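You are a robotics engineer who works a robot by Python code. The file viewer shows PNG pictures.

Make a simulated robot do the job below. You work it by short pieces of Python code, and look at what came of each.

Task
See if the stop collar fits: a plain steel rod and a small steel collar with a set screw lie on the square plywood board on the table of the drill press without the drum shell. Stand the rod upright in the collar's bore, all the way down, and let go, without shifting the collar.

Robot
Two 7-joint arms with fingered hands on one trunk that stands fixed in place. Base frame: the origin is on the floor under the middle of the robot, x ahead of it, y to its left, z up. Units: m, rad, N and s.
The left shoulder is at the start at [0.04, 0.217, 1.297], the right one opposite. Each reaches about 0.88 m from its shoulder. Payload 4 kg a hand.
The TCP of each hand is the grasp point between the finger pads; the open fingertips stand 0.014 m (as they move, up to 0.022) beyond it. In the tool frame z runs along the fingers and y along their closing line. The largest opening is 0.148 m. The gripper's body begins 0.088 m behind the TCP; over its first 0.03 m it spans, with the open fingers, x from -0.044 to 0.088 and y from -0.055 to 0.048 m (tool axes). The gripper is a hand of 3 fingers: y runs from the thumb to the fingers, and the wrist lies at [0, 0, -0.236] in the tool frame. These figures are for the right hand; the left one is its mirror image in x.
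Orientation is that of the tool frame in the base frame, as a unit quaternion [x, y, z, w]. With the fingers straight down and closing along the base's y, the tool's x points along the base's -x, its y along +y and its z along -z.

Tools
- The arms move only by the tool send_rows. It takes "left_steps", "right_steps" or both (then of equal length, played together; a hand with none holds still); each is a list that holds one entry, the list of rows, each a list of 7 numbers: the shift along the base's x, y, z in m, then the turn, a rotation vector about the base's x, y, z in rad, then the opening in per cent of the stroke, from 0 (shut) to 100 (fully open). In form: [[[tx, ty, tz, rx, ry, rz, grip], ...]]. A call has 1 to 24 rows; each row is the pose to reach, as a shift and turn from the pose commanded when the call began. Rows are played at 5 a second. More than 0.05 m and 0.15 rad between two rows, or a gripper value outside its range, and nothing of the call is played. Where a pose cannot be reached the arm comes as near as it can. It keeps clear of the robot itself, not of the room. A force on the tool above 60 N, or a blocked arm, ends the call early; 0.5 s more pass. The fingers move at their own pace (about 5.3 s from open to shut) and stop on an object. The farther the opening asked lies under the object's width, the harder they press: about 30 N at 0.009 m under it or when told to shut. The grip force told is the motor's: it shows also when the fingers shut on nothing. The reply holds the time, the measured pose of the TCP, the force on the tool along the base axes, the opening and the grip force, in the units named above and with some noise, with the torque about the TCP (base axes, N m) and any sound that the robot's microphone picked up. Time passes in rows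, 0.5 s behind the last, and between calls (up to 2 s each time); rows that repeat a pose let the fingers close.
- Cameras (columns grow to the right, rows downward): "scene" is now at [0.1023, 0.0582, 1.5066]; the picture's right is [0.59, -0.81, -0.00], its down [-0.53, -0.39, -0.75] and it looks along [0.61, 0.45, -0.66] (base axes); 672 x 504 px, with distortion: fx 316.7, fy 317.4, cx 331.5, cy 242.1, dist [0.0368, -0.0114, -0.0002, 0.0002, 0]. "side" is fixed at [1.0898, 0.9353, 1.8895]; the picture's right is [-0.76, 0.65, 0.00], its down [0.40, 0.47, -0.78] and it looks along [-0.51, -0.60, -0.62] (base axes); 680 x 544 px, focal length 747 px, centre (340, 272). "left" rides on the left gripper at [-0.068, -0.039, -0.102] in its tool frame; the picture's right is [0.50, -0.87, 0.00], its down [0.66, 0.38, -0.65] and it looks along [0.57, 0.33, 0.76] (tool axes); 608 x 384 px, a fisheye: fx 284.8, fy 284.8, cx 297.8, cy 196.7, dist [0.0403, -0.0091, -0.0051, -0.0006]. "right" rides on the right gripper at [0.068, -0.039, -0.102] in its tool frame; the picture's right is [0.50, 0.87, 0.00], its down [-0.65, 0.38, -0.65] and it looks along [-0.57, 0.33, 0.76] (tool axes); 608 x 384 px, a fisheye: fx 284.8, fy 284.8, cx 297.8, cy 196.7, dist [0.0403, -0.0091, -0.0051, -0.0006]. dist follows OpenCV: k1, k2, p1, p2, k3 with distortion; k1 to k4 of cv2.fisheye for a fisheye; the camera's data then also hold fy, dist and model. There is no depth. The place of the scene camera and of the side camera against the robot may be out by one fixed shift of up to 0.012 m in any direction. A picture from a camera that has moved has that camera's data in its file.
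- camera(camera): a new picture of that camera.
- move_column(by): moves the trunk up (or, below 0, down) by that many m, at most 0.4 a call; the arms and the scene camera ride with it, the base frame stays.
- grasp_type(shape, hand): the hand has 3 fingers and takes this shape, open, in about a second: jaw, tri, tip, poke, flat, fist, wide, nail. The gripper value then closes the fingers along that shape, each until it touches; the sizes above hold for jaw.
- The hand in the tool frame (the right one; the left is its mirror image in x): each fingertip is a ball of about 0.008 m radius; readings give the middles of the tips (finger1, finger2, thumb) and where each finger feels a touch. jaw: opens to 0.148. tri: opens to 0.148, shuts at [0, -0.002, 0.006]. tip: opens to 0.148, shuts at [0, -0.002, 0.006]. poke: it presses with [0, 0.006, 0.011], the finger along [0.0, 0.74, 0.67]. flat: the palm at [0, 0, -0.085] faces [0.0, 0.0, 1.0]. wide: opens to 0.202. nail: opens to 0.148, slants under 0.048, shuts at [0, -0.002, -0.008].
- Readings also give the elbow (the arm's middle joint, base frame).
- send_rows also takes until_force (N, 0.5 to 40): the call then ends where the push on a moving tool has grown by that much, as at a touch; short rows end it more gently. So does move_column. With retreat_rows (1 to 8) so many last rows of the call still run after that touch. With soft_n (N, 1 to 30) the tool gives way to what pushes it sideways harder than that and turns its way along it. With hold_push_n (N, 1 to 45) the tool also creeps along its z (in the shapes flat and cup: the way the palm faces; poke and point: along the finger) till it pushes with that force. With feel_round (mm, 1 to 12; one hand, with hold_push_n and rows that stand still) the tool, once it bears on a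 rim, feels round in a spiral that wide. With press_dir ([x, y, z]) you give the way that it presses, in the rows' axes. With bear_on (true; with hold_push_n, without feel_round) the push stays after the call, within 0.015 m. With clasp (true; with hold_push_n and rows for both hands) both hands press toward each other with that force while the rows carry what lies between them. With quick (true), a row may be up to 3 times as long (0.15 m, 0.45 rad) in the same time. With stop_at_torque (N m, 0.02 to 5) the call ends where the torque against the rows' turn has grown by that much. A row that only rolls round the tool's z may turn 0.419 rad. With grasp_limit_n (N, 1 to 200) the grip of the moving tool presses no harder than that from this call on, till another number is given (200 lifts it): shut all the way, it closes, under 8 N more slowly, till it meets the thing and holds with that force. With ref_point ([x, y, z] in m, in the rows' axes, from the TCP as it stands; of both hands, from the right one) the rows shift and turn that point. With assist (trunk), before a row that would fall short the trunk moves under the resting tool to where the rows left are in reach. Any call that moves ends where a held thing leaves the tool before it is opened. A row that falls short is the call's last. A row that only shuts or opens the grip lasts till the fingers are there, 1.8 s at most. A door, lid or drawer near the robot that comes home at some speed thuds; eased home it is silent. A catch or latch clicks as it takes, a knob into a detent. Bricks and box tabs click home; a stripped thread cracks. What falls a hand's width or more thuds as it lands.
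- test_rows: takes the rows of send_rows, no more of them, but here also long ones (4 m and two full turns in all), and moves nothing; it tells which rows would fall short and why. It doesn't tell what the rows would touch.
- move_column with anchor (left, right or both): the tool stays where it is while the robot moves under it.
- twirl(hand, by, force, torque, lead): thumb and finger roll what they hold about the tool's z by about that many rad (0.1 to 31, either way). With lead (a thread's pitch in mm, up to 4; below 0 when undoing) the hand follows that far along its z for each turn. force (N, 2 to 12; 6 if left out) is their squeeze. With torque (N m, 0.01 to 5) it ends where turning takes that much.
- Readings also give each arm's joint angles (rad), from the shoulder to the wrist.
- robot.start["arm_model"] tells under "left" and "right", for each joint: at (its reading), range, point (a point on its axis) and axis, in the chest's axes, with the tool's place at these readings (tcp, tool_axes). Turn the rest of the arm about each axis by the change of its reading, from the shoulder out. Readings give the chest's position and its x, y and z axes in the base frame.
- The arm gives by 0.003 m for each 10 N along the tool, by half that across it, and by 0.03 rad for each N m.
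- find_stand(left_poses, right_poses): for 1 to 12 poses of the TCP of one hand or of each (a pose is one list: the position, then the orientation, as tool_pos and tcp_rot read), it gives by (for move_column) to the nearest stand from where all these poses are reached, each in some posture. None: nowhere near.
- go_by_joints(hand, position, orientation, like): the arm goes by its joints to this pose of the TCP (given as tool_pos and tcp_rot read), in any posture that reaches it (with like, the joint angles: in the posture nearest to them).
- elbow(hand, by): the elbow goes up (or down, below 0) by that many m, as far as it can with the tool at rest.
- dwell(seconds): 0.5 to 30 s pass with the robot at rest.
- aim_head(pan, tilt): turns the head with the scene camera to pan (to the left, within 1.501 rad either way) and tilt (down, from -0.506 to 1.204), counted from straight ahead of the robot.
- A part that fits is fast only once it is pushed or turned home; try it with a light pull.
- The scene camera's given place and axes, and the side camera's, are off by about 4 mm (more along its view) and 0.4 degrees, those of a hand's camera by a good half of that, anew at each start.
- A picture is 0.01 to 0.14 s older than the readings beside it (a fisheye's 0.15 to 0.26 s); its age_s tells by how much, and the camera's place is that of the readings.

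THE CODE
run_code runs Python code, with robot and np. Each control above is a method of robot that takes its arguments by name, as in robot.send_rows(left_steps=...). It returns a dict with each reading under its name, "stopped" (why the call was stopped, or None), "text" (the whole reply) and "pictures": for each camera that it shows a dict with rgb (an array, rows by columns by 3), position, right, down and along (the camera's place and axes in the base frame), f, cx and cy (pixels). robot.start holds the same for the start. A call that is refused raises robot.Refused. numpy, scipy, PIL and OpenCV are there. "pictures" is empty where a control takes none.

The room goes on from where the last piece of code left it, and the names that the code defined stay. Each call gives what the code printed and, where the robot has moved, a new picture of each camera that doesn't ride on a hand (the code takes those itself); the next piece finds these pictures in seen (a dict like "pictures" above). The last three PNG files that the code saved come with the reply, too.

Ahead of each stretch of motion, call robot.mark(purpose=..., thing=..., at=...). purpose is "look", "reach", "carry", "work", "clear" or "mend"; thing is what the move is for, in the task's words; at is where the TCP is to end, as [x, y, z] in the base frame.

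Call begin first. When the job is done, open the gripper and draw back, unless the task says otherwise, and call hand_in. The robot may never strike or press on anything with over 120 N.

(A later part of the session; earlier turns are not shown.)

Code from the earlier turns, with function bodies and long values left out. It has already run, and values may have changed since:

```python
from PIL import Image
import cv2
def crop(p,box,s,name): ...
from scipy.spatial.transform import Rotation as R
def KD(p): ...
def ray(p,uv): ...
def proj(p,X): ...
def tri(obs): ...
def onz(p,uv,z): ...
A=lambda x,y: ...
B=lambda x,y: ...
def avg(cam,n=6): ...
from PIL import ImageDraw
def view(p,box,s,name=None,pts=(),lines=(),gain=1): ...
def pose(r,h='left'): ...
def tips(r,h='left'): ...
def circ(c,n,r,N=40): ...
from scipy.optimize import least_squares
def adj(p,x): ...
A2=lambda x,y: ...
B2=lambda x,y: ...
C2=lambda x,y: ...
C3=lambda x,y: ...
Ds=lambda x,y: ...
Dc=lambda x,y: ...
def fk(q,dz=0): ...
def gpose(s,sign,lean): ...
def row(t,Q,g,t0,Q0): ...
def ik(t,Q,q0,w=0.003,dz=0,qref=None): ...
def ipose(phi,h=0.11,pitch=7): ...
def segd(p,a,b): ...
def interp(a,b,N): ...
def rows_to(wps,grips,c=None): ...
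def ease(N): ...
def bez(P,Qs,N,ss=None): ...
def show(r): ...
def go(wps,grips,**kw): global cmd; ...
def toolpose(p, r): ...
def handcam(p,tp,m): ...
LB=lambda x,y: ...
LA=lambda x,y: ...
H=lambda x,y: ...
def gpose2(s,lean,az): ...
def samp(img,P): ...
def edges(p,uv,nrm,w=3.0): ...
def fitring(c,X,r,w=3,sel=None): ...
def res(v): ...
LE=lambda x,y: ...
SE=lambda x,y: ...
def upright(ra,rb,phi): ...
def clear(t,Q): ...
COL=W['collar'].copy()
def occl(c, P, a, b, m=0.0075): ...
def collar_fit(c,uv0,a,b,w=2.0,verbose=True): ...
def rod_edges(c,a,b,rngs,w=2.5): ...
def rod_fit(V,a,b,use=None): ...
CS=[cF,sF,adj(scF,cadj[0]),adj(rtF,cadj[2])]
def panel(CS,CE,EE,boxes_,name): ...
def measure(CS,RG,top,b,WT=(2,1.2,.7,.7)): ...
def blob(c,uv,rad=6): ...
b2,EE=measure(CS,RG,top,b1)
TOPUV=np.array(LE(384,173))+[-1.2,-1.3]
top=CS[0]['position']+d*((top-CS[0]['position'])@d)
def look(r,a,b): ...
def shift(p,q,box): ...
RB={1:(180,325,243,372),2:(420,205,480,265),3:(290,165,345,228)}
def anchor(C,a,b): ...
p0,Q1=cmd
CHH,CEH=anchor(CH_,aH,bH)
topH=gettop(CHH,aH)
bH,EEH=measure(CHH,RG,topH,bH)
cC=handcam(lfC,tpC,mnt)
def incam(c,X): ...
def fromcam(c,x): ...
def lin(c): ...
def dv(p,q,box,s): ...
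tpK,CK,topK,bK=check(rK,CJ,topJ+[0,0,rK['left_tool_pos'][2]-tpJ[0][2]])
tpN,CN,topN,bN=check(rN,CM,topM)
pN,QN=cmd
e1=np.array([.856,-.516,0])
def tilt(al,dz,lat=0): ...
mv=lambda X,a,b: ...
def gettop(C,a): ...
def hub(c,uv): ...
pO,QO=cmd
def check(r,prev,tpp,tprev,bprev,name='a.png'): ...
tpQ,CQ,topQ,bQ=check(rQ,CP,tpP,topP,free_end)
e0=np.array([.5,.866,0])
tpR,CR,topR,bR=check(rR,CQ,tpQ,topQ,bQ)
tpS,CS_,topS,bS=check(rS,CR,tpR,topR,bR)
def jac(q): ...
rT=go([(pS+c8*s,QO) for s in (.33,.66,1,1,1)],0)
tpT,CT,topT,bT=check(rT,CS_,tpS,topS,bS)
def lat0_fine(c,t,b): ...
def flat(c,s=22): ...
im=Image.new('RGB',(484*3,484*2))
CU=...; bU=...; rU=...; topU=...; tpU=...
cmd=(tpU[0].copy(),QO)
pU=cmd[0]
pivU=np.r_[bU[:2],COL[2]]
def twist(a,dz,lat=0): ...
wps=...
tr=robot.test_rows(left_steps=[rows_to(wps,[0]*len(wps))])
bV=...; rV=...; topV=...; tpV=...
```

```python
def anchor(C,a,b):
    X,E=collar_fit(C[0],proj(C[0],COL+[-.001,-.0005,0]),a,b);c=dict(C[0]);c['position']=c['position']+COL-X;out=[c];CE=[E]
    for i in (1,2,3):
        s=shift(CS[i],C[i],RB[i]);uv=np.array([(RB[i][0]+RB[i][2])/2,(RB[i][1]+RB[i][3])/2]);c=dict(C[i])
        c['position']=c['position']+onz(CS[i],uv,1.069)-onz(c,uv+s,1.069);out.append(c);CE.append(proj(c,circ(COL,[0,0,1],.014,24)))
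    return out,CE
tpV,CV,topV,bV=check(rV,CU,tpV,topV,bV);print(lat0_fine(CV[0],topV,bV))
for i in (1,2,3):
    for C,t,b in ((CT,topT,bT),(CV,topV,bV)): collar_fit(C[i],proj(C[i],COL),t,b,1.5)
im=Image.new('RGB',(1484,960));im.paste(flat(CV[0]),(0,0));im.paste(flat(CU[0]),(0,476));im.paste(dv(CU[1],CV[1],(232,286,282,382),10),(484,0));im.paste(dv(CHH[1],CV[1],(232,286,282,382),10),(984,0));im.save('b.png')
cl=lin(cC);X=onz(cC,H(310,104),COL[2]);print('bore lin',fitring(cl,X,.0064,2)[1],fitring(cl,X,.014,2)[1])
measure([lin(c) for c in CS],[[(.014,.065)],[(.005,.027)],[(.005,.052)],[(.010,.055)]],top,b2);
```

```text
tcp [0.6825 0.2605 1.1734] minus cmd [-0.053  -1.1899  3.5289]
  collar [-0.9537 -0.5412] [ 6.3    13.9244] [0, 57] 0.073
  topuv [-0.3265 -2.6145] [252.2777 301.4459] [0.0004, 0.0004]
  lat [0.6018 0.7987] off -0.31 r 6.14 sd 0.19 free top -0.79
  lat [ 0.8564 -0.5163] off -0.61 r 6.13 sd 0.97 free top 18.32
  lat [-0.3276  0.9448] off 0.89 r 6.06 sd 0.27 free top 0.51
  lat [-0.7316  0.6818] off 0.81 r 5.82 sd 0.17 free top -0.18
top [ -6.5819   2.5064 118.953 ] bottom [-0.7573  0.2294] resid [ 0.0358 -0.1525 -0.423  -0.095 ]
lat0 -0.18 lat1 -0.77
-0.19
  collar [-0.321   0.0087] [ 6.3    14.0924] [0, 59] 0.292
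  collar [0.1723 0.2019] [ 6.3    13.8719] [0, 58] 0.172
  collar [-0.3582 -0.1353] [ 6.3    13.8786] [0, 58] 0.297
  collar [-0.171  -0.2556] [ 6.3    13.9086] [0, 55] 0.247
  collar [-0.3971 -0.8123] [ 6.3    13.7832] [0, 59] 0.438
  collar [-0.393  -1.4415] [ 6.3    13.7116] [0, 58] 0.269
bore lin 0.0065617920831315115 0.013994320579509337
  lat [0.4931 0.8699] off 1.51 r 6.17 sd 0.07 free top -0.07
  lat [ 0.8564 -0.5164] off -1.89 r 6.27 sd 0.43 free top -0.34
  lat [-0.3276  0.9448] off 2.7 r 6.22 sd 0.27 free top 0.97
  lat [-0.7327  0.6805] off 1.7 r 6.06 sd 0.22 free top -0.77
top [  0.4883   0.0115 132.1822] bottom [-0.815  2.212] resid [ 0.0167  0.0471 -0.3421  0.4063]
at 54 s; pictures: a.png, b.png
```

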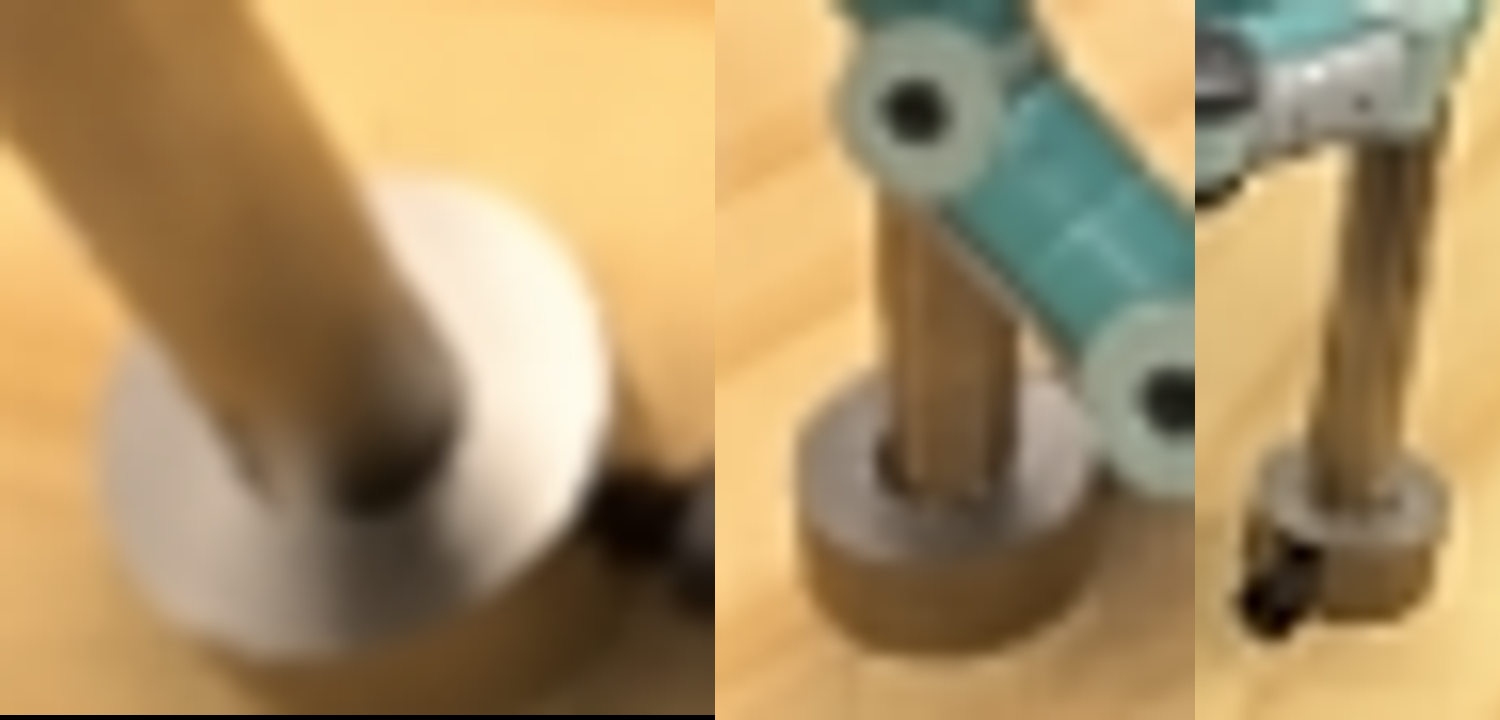

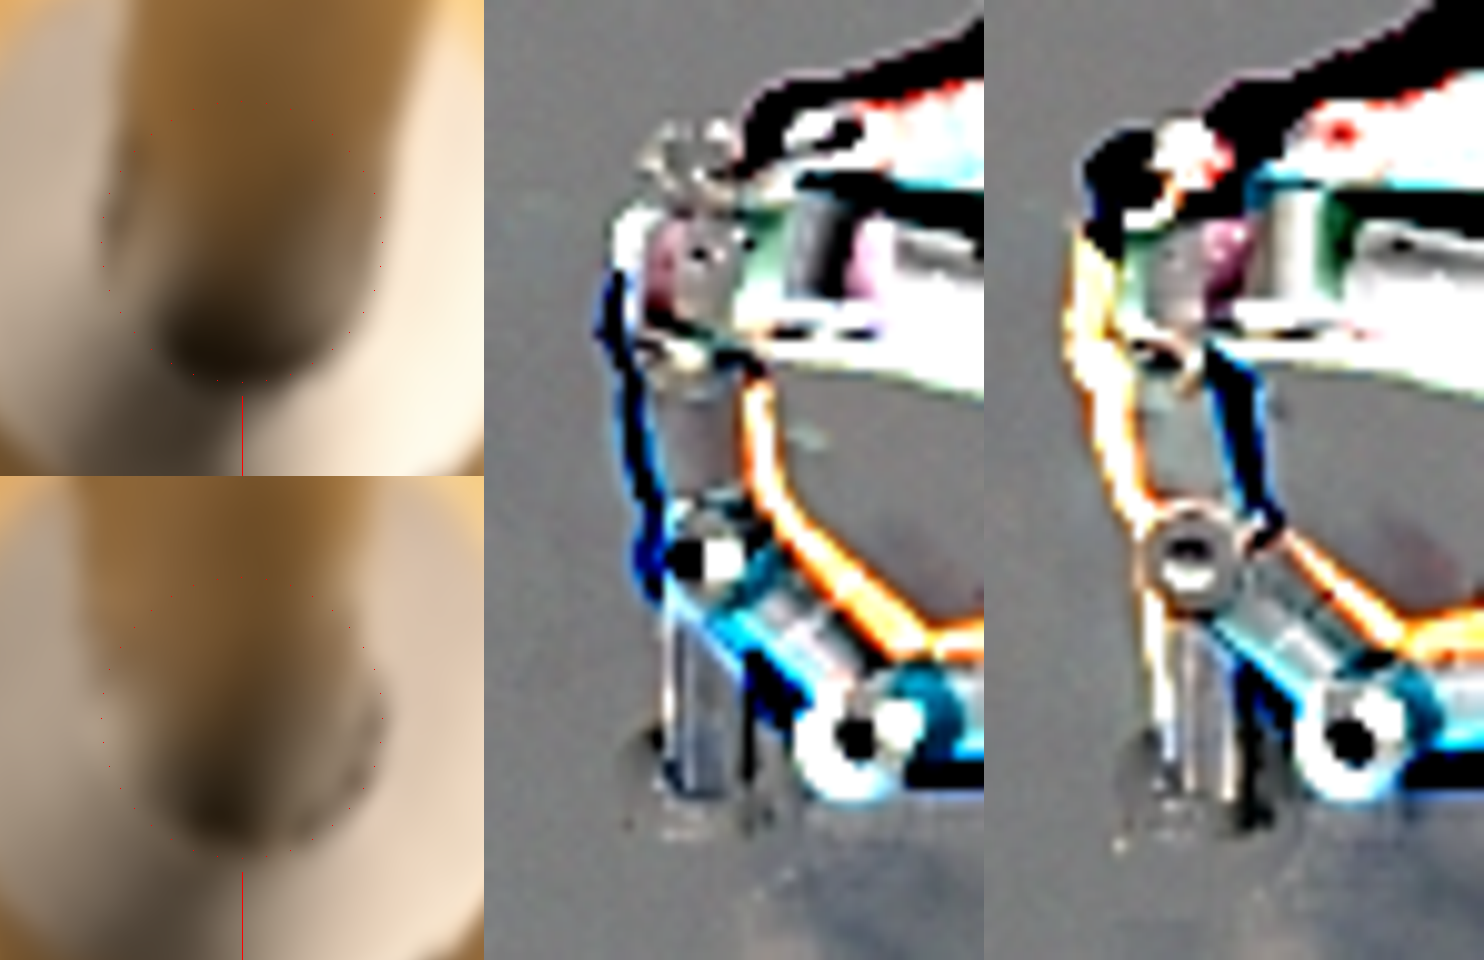

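```python
pV,QV=cmd;pre_=np.array([0,0,.0035]);aV=pV+pre_
gd=np.array([.95,-.31,0]);gd/=np.linalg.norm(gd);rax=np.cross([0,0,1],gd)
endV=np.r_[bV[:2],COL[2]];pv_=endV-gd*.003;up0=(topV-bV)/np.linalg.norm(topV-bV)
def rock(a,tw,dz):
    d=R.from_rotvec(rax*np.radians(a));t=pv_+d.apply(aV-pv_);e=pv_+d.apply(endV-pv_)
    w=R.from_rotvec(d.apply(up0)*np.radians(tw));return (e+w.apply(t-e)-[0,0,dz],w*d*QV)
wps=[rock(15*s,0,.0035-.0005*s) for s in ease(13)]+[rock(15,12*s,.003+.0005*s) for s in ease(10)]
tr=robot.test_rows(left_steps=[rows_to(wps,[0]*len(wps))]);print(tr['text'].split('\n')[0],clear(*wps[12]),clear(*wps[-1]))
if 'every row' in tr['text'] and min(clear(*wps[12])+clear(*wps[-1]))>.015:
    rW=go(wps,0,until_force=8)
    tpW,CW,topW,bW=check(rW,CV,tpV,topV,bV)
    print('length above rim',np.linalg.norm(topW-COL)*1e3,'kin end',(mv(bV,tpV,tpW)-COL)*1e3)
    im=Image.new('RGB',(1360,960));im.paste(view(CW[0],(240,120,430,320),4,pts=[topW]),(0,0));im.paste(view(CW[1],(217,286,277,382),10,pts=[topW,COL]),(760,0));im.save('b.png')
```

```text
every row is in reach [np.float64(0.051), np.float64(0.072), np.float64(0.093), np.float64(0.124), np.float64(0.036)] [np.float64(0.057), np.float64(0.072), np.float64(0.093), np.float64(0.111), np.float64(0.038)]
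time_s: 58.8
left_tool_pos: [0.7047, 0.2545, 1.1652]
left_tcp_rot: [0.263, 0.75, -0.284, 0.536]
left_contact_force: [-0.6, 0.5, 2.8]
left_moment: [-0.06, 0.06, -0.03]
left_finger_gap: 0.0076
left_gripper_force: 24.2
left_shape: nail
left_fingertips: [[-0.0061, 0.0039, -0.009], [0.0056, 0.0056, -0.0096], [-0.0006, -0.0166, -0.0091]]
left_touch: [-, -, [0.0002, -0.0121, -0.0069]]
left_joint angles: [0.986, 0.796, -0.688, 1.311, 2.119, -0.916, 1.143]
left_elbow: [0.2769, 0.466, 1.169]
left joints allow a turn about the tool's z of: [4.363, -2.443]
chest position: [0.0063, 0.0023, 1.2969]
stopped: None
tcp [0.7049 0.2546 1.1654] minus cmd [ 0.0399 -1.3608 -0.0542]
  collar [-1.1405 -1.0434] [ 6.3    13.9229] [0, 58] 0.128
  topuv [ 0.2935 -2.0809] [231.026  310.5109] [0.0005, 0.0005]
  lat [0.5446 0.8387] off -0.18 r 6.11 sd 0.06 free top -0.06
  lat [ 0.8564 -0.5163] off 0.62 r 4.45 sd 0.4 free top 19.42
  lat [-0.3277  0.9448] off 0.81 r 6.06 sd 0.24 free top -0.99
  lat [-0.732   0.6813] off 0.94 r 5.83 sd 0.14 free top -0.48
top [ 22.7913  -6.9168 112.2186] bottom [-0.0047 -0.0932] resid [ 0.0958 -0.5775 -0.8993 -1.0012]
lat0 -0.08 lat1 0.04
length above rim 114.7183363545551 kin end [-1.1324  0.1447 -4.5464]
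at 59 s; pictures: scene, side, a.png, b.png
```

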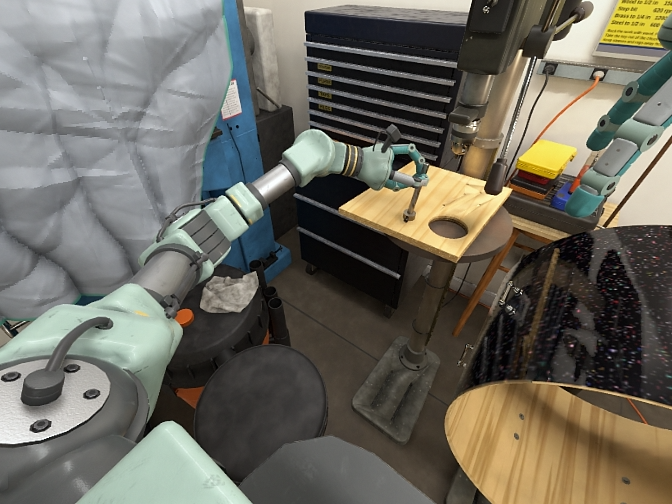

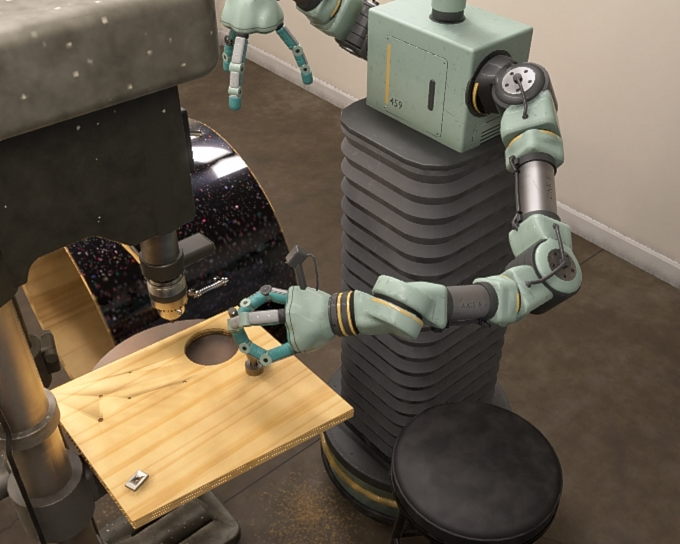

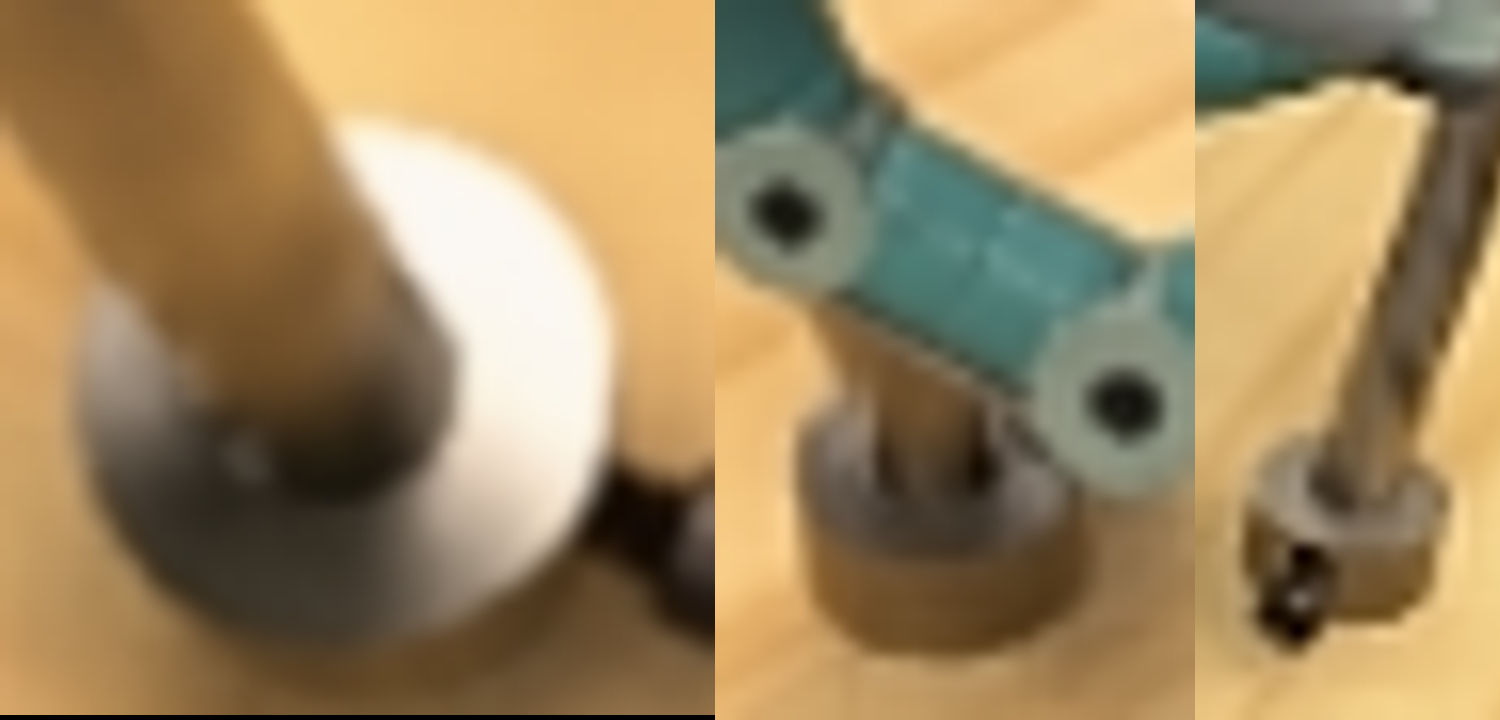

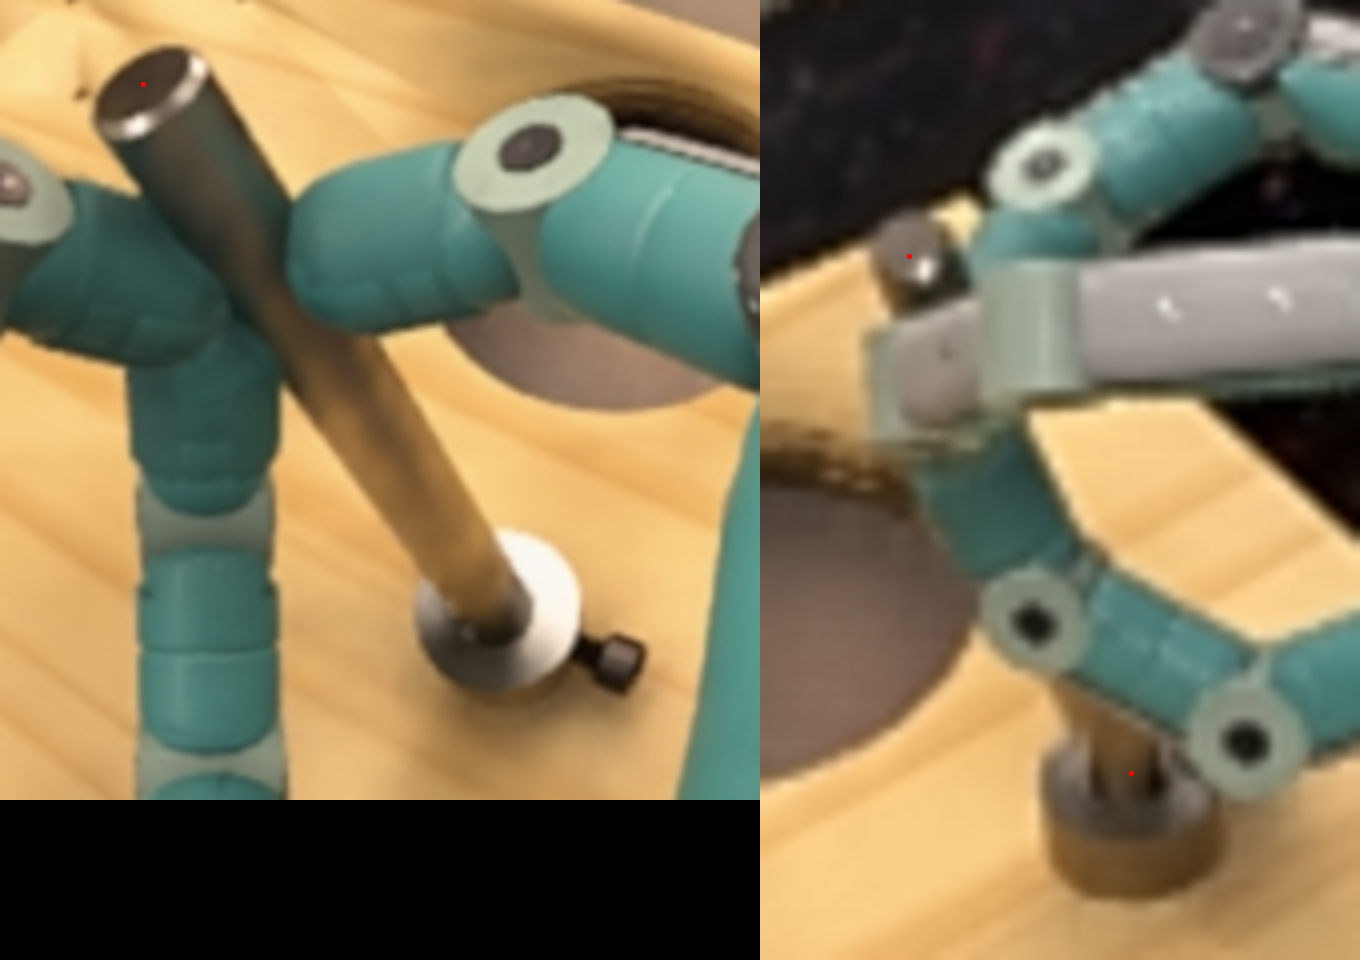

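```python
def darkblob(c,uv,rad):
    uv=np.array(uv,float);k=int(rad)+2
    for i in range(4):
        x0,y0=int(round(uv[0])),int(round(uv[1]));I=c['rgb'][y0-k:y0+k+1,x0-k:x0+k+1,0];yy,xx=np.mgrid[y0-k:y0+k+1,x0-k:x0+k+1]
        m=np.clip(70-I,0,None)*(np.hypot(xx-uv[0],yy-uv[1])<rad);uv=np.array([(m*xx).sum(),(m*yy).sum()])/m.sum()
    return uv
def ortho(c,z,half=.045,s=6):
    g_=np.arange(-half*1e3*s,half*1e3*s)/s*1e-3;a,b=np.meshgrid(g_,g_)
    X=np.stack([COL[0]-b,COL[1]-a,0*a+z],-1);uv=proj(c,X.reshape(-1,3)).reshape(a.shape+(2,))
    im=Image.fromarray(np.clip(samp(c['rgb'],uv),0,255).astype(np.uint8));d=ImageDraw.Draw(im);m=im.width/2
    d.line([m,m,m,2*m],fill='red');return im
im=Image.new('RGB',(1620,540))
for k,C in enumerate((CS,CV,CW)): im.paste(ortho(C[0],1.076),(540*k,0))
im.save('a.png')
im=Image.new('RGB',(1440,960))
for k,C in enumerate((CT,CW)):
    im.paste(view(C[1],(240,350,270,380),16),(0,480*k));im.paste(view(C[2],(398,206,418,226),24),(480,480*k));im.paste(view(C[3],(350,212,374,236),20),(960,480*k))
im.save('b.png')
for C in (CT,CV,CW):
    E,G=edges(C[1],np.array([[245,370],[254,375.4],[248,374],[260,373.6]]),np.array([[1,0],[0,1],[-.6,.8],[.6,.8]]),2);print(E.ravel().round(2))
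```

```text
[244.9  370.   254.   375.7  247.76 374.32 260.12 373.76]
[244.9  370.   254.   375.7  247.76 374.32 260.12 373.76]
[245.1  370.   254.   375.7  247.76 374.32 260.12 373.76]
at 59 s; pictures: a.png, b.png
```

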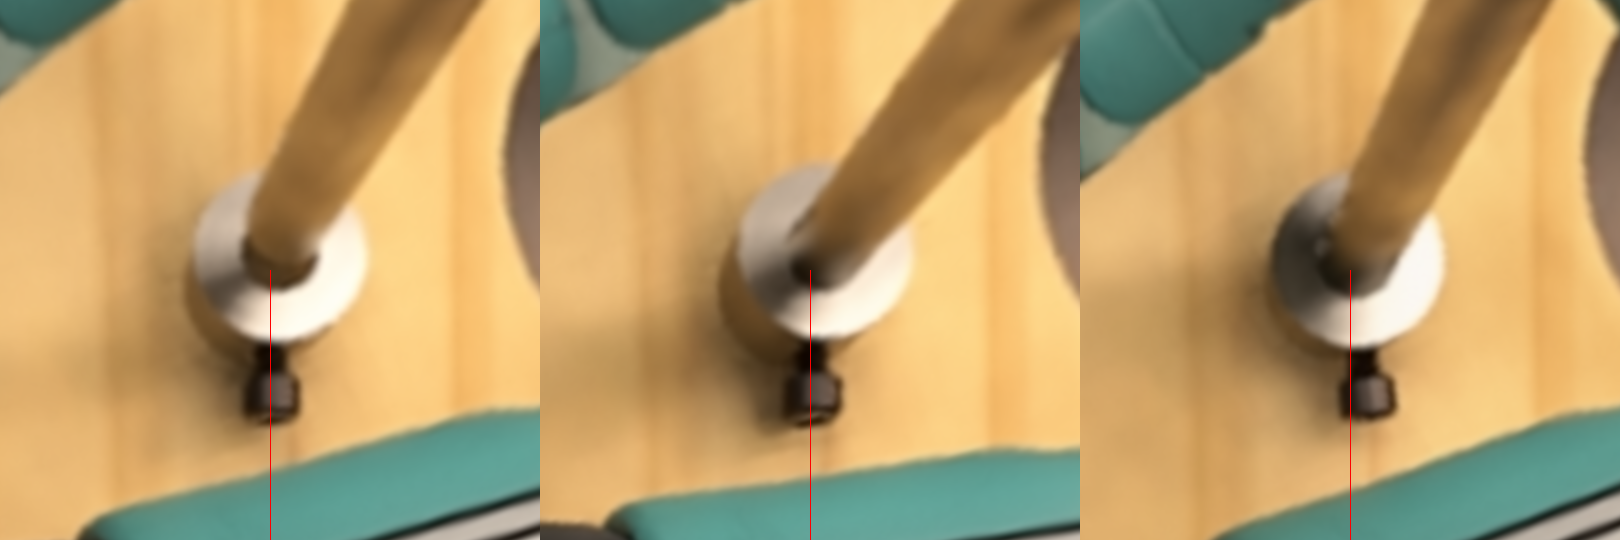

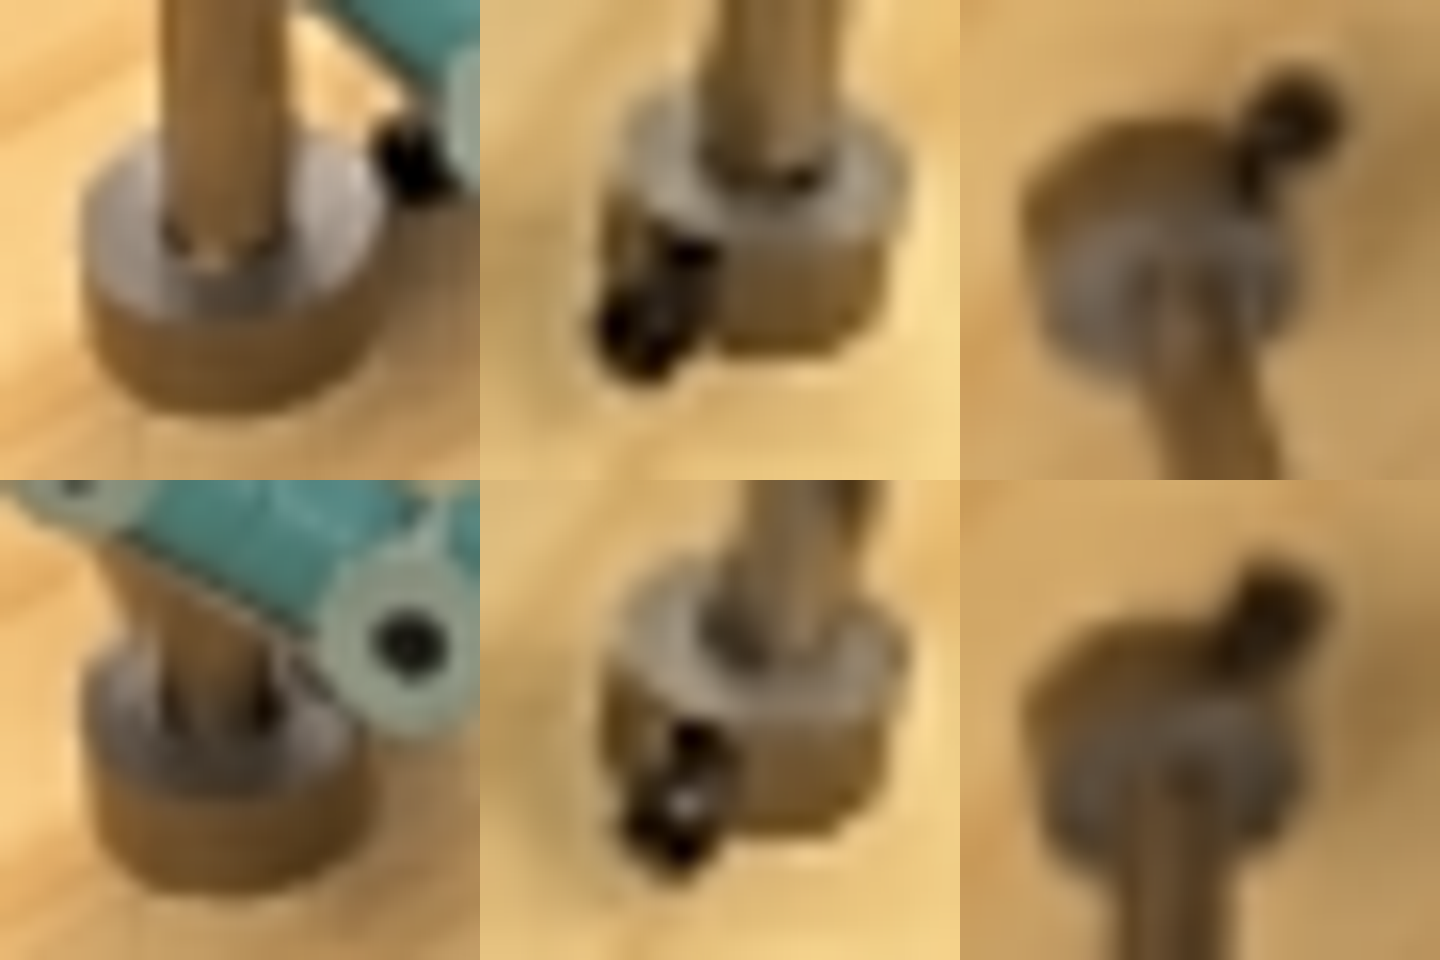

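```python
pW,QW=cmd
Qf=R.from_rotvec([0,0,np.radians(-3)])*Q1;at_=Qf.inv().apply([0,0,-1])
m0=QW.inv().apply(COL-pW);m1=Qf.inv().apply(COL-np.array([.6880,.2598,COL[2]]))+at_*(m0@at_);print(m0,m1)
Qmid=R.from_rotvec(QW.apply(at_)*np.radians(7))*QW;rvv=(Qf*Qmid.inv()).as_rotvec();print(np.degrees(rvv))
def st(s,tw,dd):
    Q=R.from_rotvec(rvv*s)*R.from_rotvec(QW.apply(at_)*np.radians(7*tw))*QW
    return (COL-Q.apply(m0+(m1-m0)*s-at_*dd),Q)
ss=[0,0,.01,.04,.1,.19,.3,.43,.57,.7,.81,.9,.96,1];tw=[.15,.42,.72,.92]+[1]*10
wps=[st(s,t,.003*s+.002*s*s) for s,t in zip(ss,tw)]+[st(1,1,.005+.0006*k) for k in range(1,11)]
print(wps[-1][0]);tr=robot.test_rows(left_steps=[rows_to(wps,[0]*len(wps))]);print(tr['text'].split('\n')[0])
if 'every row' in tr['text'] and np.linalg.norm(m1-m0)<.004:
    robot.mark(purpose='carry',thing='plain steel rod',at=wps[-1][0].tolist())
    rX=go(wps,0,until_force=4)
    tpX,CX,topX,bX=check(rX,CW,tpW,topW,bW)
    print('length above rim',np.linalg.norm(topX-COL)*1e3,'kin end',(mv(bV,tpV,tpX)-COL)*1e3)
    im=Image.new('RGB',(1360,960));im.paste(view(CX[0],(240,120,430,320),4,pts=[topX]),(0,0));im.paste(view(CX[1],(225,286,285,382),10,pts=[topX,COL]),(760,0));im.save('b.png')
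    print(edges(CX[1],np.array([[245,370],[254,375.4],[248,374],[260,373.6]]),np.array([[1,0],[0,1],[-.6,.8],[.6,.8]]),2)[0].ravel())
```

```text
[ 0.0862 -0.0015  0.0028] [ 0.0859 -0.0015  0.0058]
[-1.7844 -9.9722 -0.1945]
[0.688  0.2598 1.1575]
every row is in reach
time_s: 64.2
left_tool_pos: [0.69, 0.2589, 1.1594]
left_tcp_rot: [0.323, 0.679, -0.309, 0.583]
left_contact_force: [-0.6, 0.6, -0.1]
left_moment: [0.03, 0.01, -0.02]
left_finger_gap: 0.0076
left_gripper_force: 24.3
left_shape: nail
left_fingertips: [[-0.0061, 0.0039, -0.009], [0.0056, 0.0056, -0.0096], [-0.0006, -0.0166, -0.0091]]
left_touch: [[-0.0018, 0.0041, -0.0057], -, [0.0002, -0.0131, -0.0075]]
left_joint angles: [0.871, 0.744, -0.506, 1.23, 2.344, -1.054, 0.794]
left_elbow: [0.2708, 0.4504, 1.1378]
left joints allow a turn about the tool's z of: [4.014, -2.618]
chest position: [0.0068, 0.0026, 1.2969]
stopped in row 24 (left hand): the force on the tool changed by as much as was asked; the commanded pose now lies on the row's line, as far along as the tool got
stopped: stopped in row 24 (left hand): the force on the tool changed by as much as was asked; the commanded pose now lies on the row's line, as far along as the tool got
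tcp [0.6899 0.2591 1.1597] minus cmd [ 1.8635 -0.7433  2.179 ]
  collar [-0.3749  1.8107] [ 6.3089 13.909 ] [16, 46] 0.1
  topuv [ 0.3917 -1.8814] [245.9638 309.9576] [0.0003, 0.0003]
  lat [0.5327 0.8463] off 0.49 r 6.02 sd 0.04 free top -0.32
  lat [ 0.8564 -0.5163] off -0.79 r 4.54 sd 0.06 free top -2.54
  lat [-0.3276  0.9448] off 4.53 r 6.03 sd 0.47 free top 4.04
  lat [-0.7311  0.6823] off 4.1 r 5.73 sd 0.23 free top 1.88
top [  1.8892  -3.4485 105.6897] bottom [-1.3845  1.7293] resid [ 0.2398 -1.2854 -2.4415 -1.905 ]
lat0 0.81 lat1 -2.08
length above rim 105.76277937201716 kin end [ -0.4176   3.3809 -13.4376]
[246.4  370.   254.   376.5  247.94 374.08 260.9  374.8 ]
at 64 s; pictures: scene, side, a.png, b.png
```

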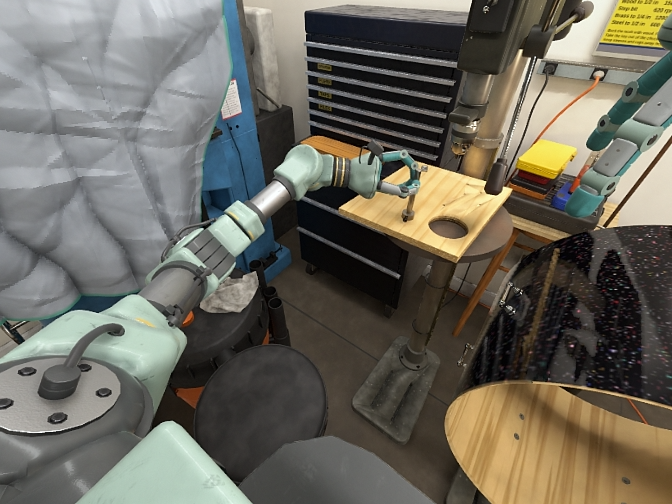

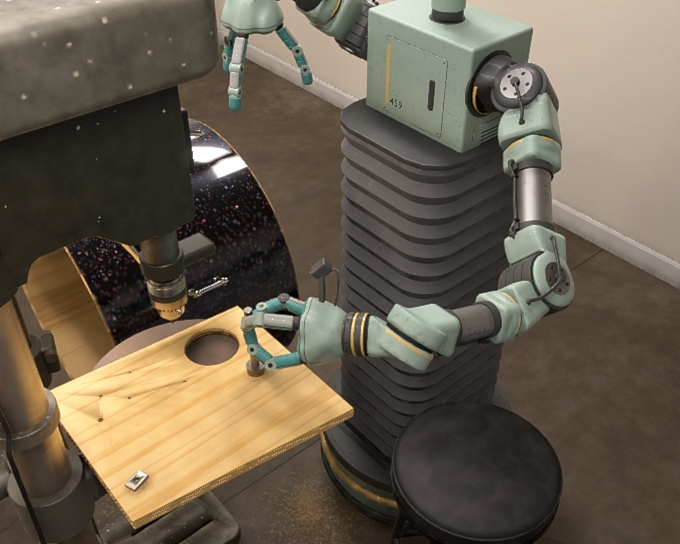

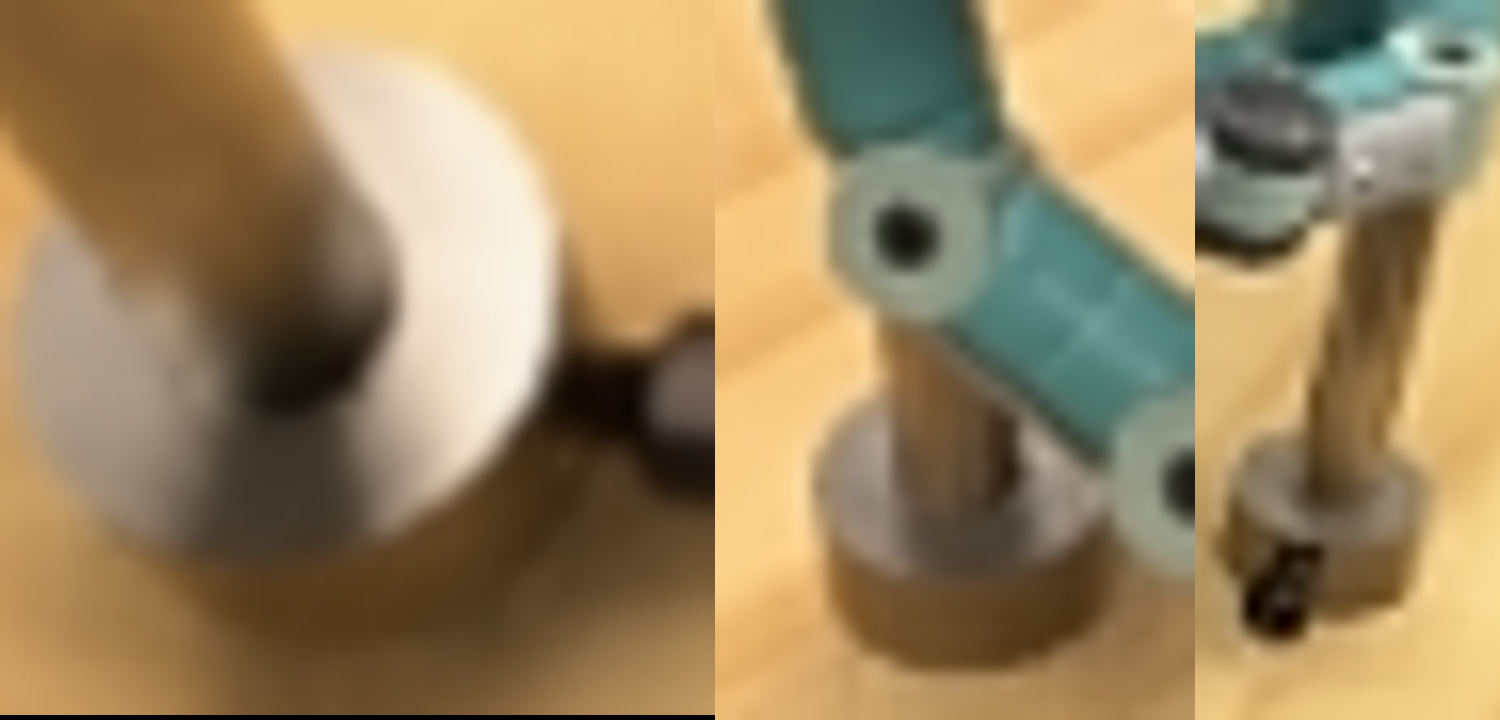

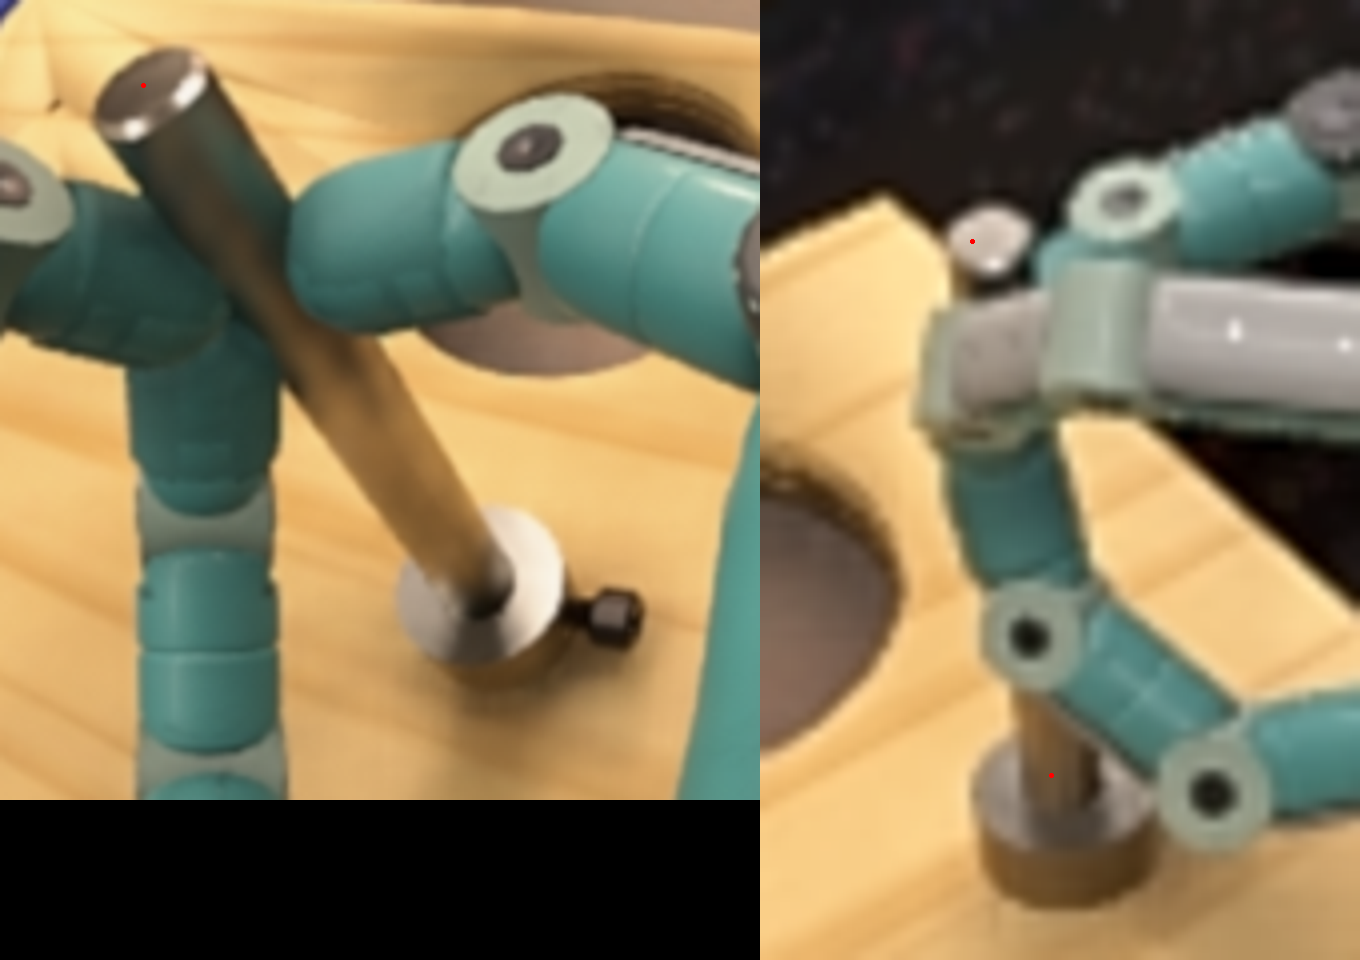

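```python
def sil(c,X):
    # outline of the collar (a 28 x 13.5 mm cylinder) in camera c
    P=np.vstack([circ(X,[0,0,1],.014,90),circ(X-[0,0,.0135],[0,0,1],.014,90)]);uv=proj(c,P)
    h=cv2.convexHull(uv.astype(np.float32),returnPoints=False).ravel();U=uv[h];tg=np.roll(U,-1,0)-np.roll(U,1,0)
    nr=np.stack([tg[:,1],-tg[:,0]],1);nr/=np.linalg.norm(nr,axis=1)[:,None]+1e-9;return P[h],U,nr
def collar_shift(C,x0):
    x=np.array(x0,float)
    for it in range(3):
        A_=[];y=[]
        for i in (1,2,3):
            P,U,nr=sil(CT[i],COL);E0,G0=edges(CT[i],U,nr,1.5);U1=proj(C[i],P+np.r_[x,0]);E1,G1=edges(C[i],U1,nr,1.5)
            ok=(G0>10)&(G1>10);d=((E1-U1)*nr).sum(1)-((E0-U)*nr).sum(1)
            J=np.stack([((proj(C[i],P+np.r_[x,0]+e)-U1)*nr).sum(1)/.001 for e in ([.001,0,0],[0,.001,0])],1)
            A_.append(J[ok]);y.append(d[ok])
        A_=np.vstack(A_);y=np.concatenate(y);x=x+least_squares(lambda v:A_@v-y,[0,0],loss='cauchy',f_scale=.2,x_scale=.001).x
    return x
for nm,C,x0 in (('W',CW,(0,0)),('X',CX,(-.001,.0025))): print(nm,collar_shift(C,x0)*1e3)
def topside(C):
    c=C[1];I=c['rgb'][305:314,242:254,2];m=np.clip((I-60)/100,0,1)*(c['rgb'][305:314,242:254,0]-I<55);yy,xx=np.mgrid[305:314,242:254];return np.array([(m*xx).sum(),(m*yy).sum()])/m.sum()
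sX=np.r_[collar_shift(CX,(-.001,.0025)),0];c0=dict(CX[0]);c0['position']=c0['position']+sX
print(topside(CX));tX,e=tri([(c0,TOPUV+[.39,-1.88]),(CX[1],topside(CX))]);print('top',(tX-COL)*1e3,e)
im=Image.new('RGB',(1620,540))
for k,c in enumerate((CS[0],CW[0],c0)): im.paste(ortho(c,1.0695),(540*k,0))
im.save('a.png')
```

```text
W [0.3945 0.1326]
X [-0.4544  2.8333]
[248.0026 309.6839]
top [  0.2626   0.013  106.6773] [0.0002, 0.0002]
at 64 s; pictures: a.png
```

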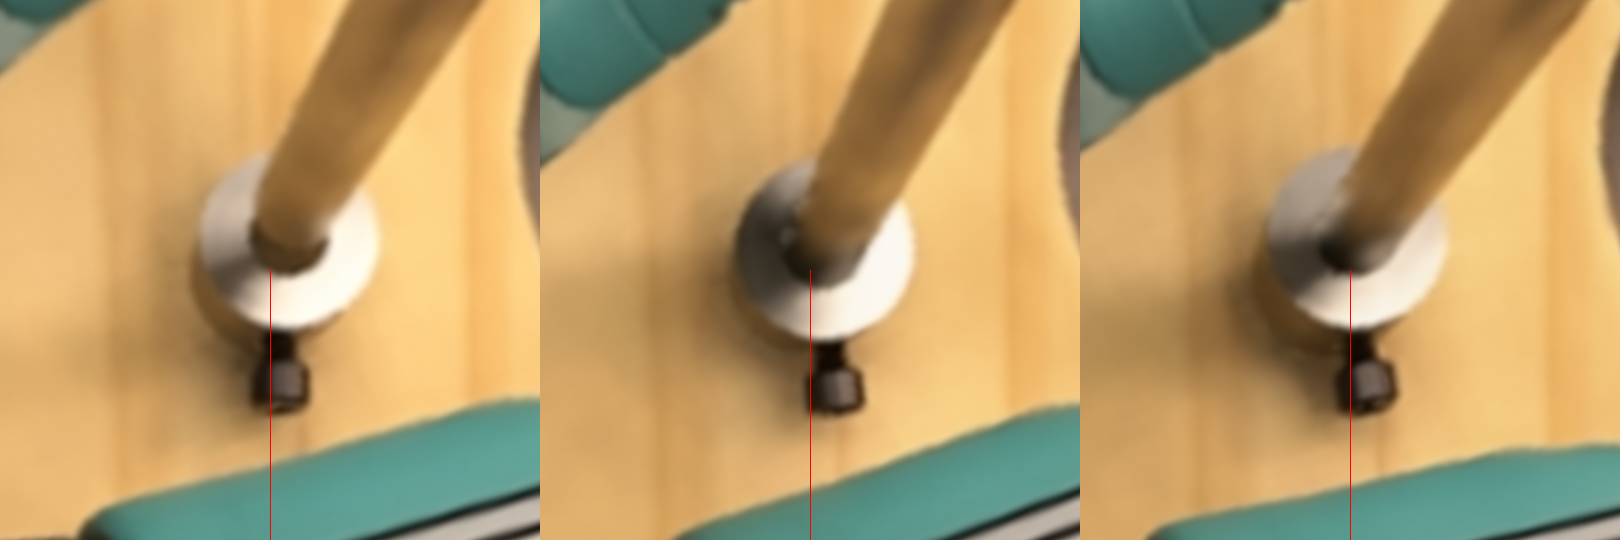

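```python
cmd=(tpX[0].copy(),cmd[1]);pX,QX=cmd
bk=np.array([.2,-.98,0]);gp=COL+[0,0,.077];rvx=np.cross([0,0,-1],bk)*(.0029/.10)
def sw(s,h,tr_):
    d=R.from_rotvec(rvx*s);return (gp+d.apply(pX-gp)+[0,0,h]+bk*tr_,d*QX)
wps=[sw(0,.001,0),sw(.05,.002,0)]+[sw(s,.0022,.0016*s) for s in (.2,.4,.6,.8,.95,1)]
robot.mark(purpose='mend',thing='steel collar',at=wps[-1][0].tolist())
rY=go(wps,0)
def check2(r,x0):
    tp,C_=look(r,None,None);C,_=anchor(C_,COL+[0,0,.107],COL-[0,0,.012])
    s=np.r_[collar_shift(C,x0),0];print('collar shift',s*1e3,'tcp',tp[0],(tp[0]-cmd[0])*1e3)
    print(edges(C[1],np.array([[245,370],[254,375.4],[248,374],[260,373.6]]),np.array([[1,0],[0,1],[-.6,.8],[.6,.8]]),2)[0].ravel())
    im=Image.new('RGB',(1440,960))
    for k,D in enumerate((CT,C)):
        im.paste(view(D[1],(240,350,270,380),16),(0,480*k));im.paste(view(D[2],(398,206,418,226),24),(480,480*k));im.paste(view(D[0],(330,235,410,315),6),(960,480*k))
    im.save('a.png');return tp,C,s
tpY,CY,sY=check2(rY,(0,.001))
```

```text
time_s: 65.8
left_tool_pos: [0.6875, 0.257, 1.1622]
left_tcp_rot: [0.316, 0.674, -0.316, 0.589]
left_contact_force: [0.2, -0.1, -0.7]
left_moment: [0.02, -0.02, -0.01]
left_finger_gap: 0.0076
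left_gripper_force: 23.9
left_shape: nail
left_fingertips: [[-0.0061, 0.0039, -0.009], [0.0056, 0.0056, -0.0096], [-0.0006, -0.0166, -0.0091]]
left_touch: [-, -, [0.0, -0.0114, -0.0072]]
left_joint angles: [0.859, 0.735, -0.49, 1.234, 2.356, -1.047, 0.784]
left_elbow: [0.2709, 0.4506, 1.1334]
left joints allow a turn about the tool's z of: [4.014, -2.618]
chest position: [0.0066, 0.0018, 1.2955]
stopped: None
  collar [-2.2651 -0.4385] [ 6.3    13.9588] [0, 53] 0.116
collar shift [-0.2187  1.5798  0.    ] tcp [0.6876 0.2571 1.1622] [-2.6178 -0.4313  0.256 ]
[245.6  370.   254.   376.3  247.76 374.32 260.48 374.24]
at 66 s; pictures: scene, side, a.png
```

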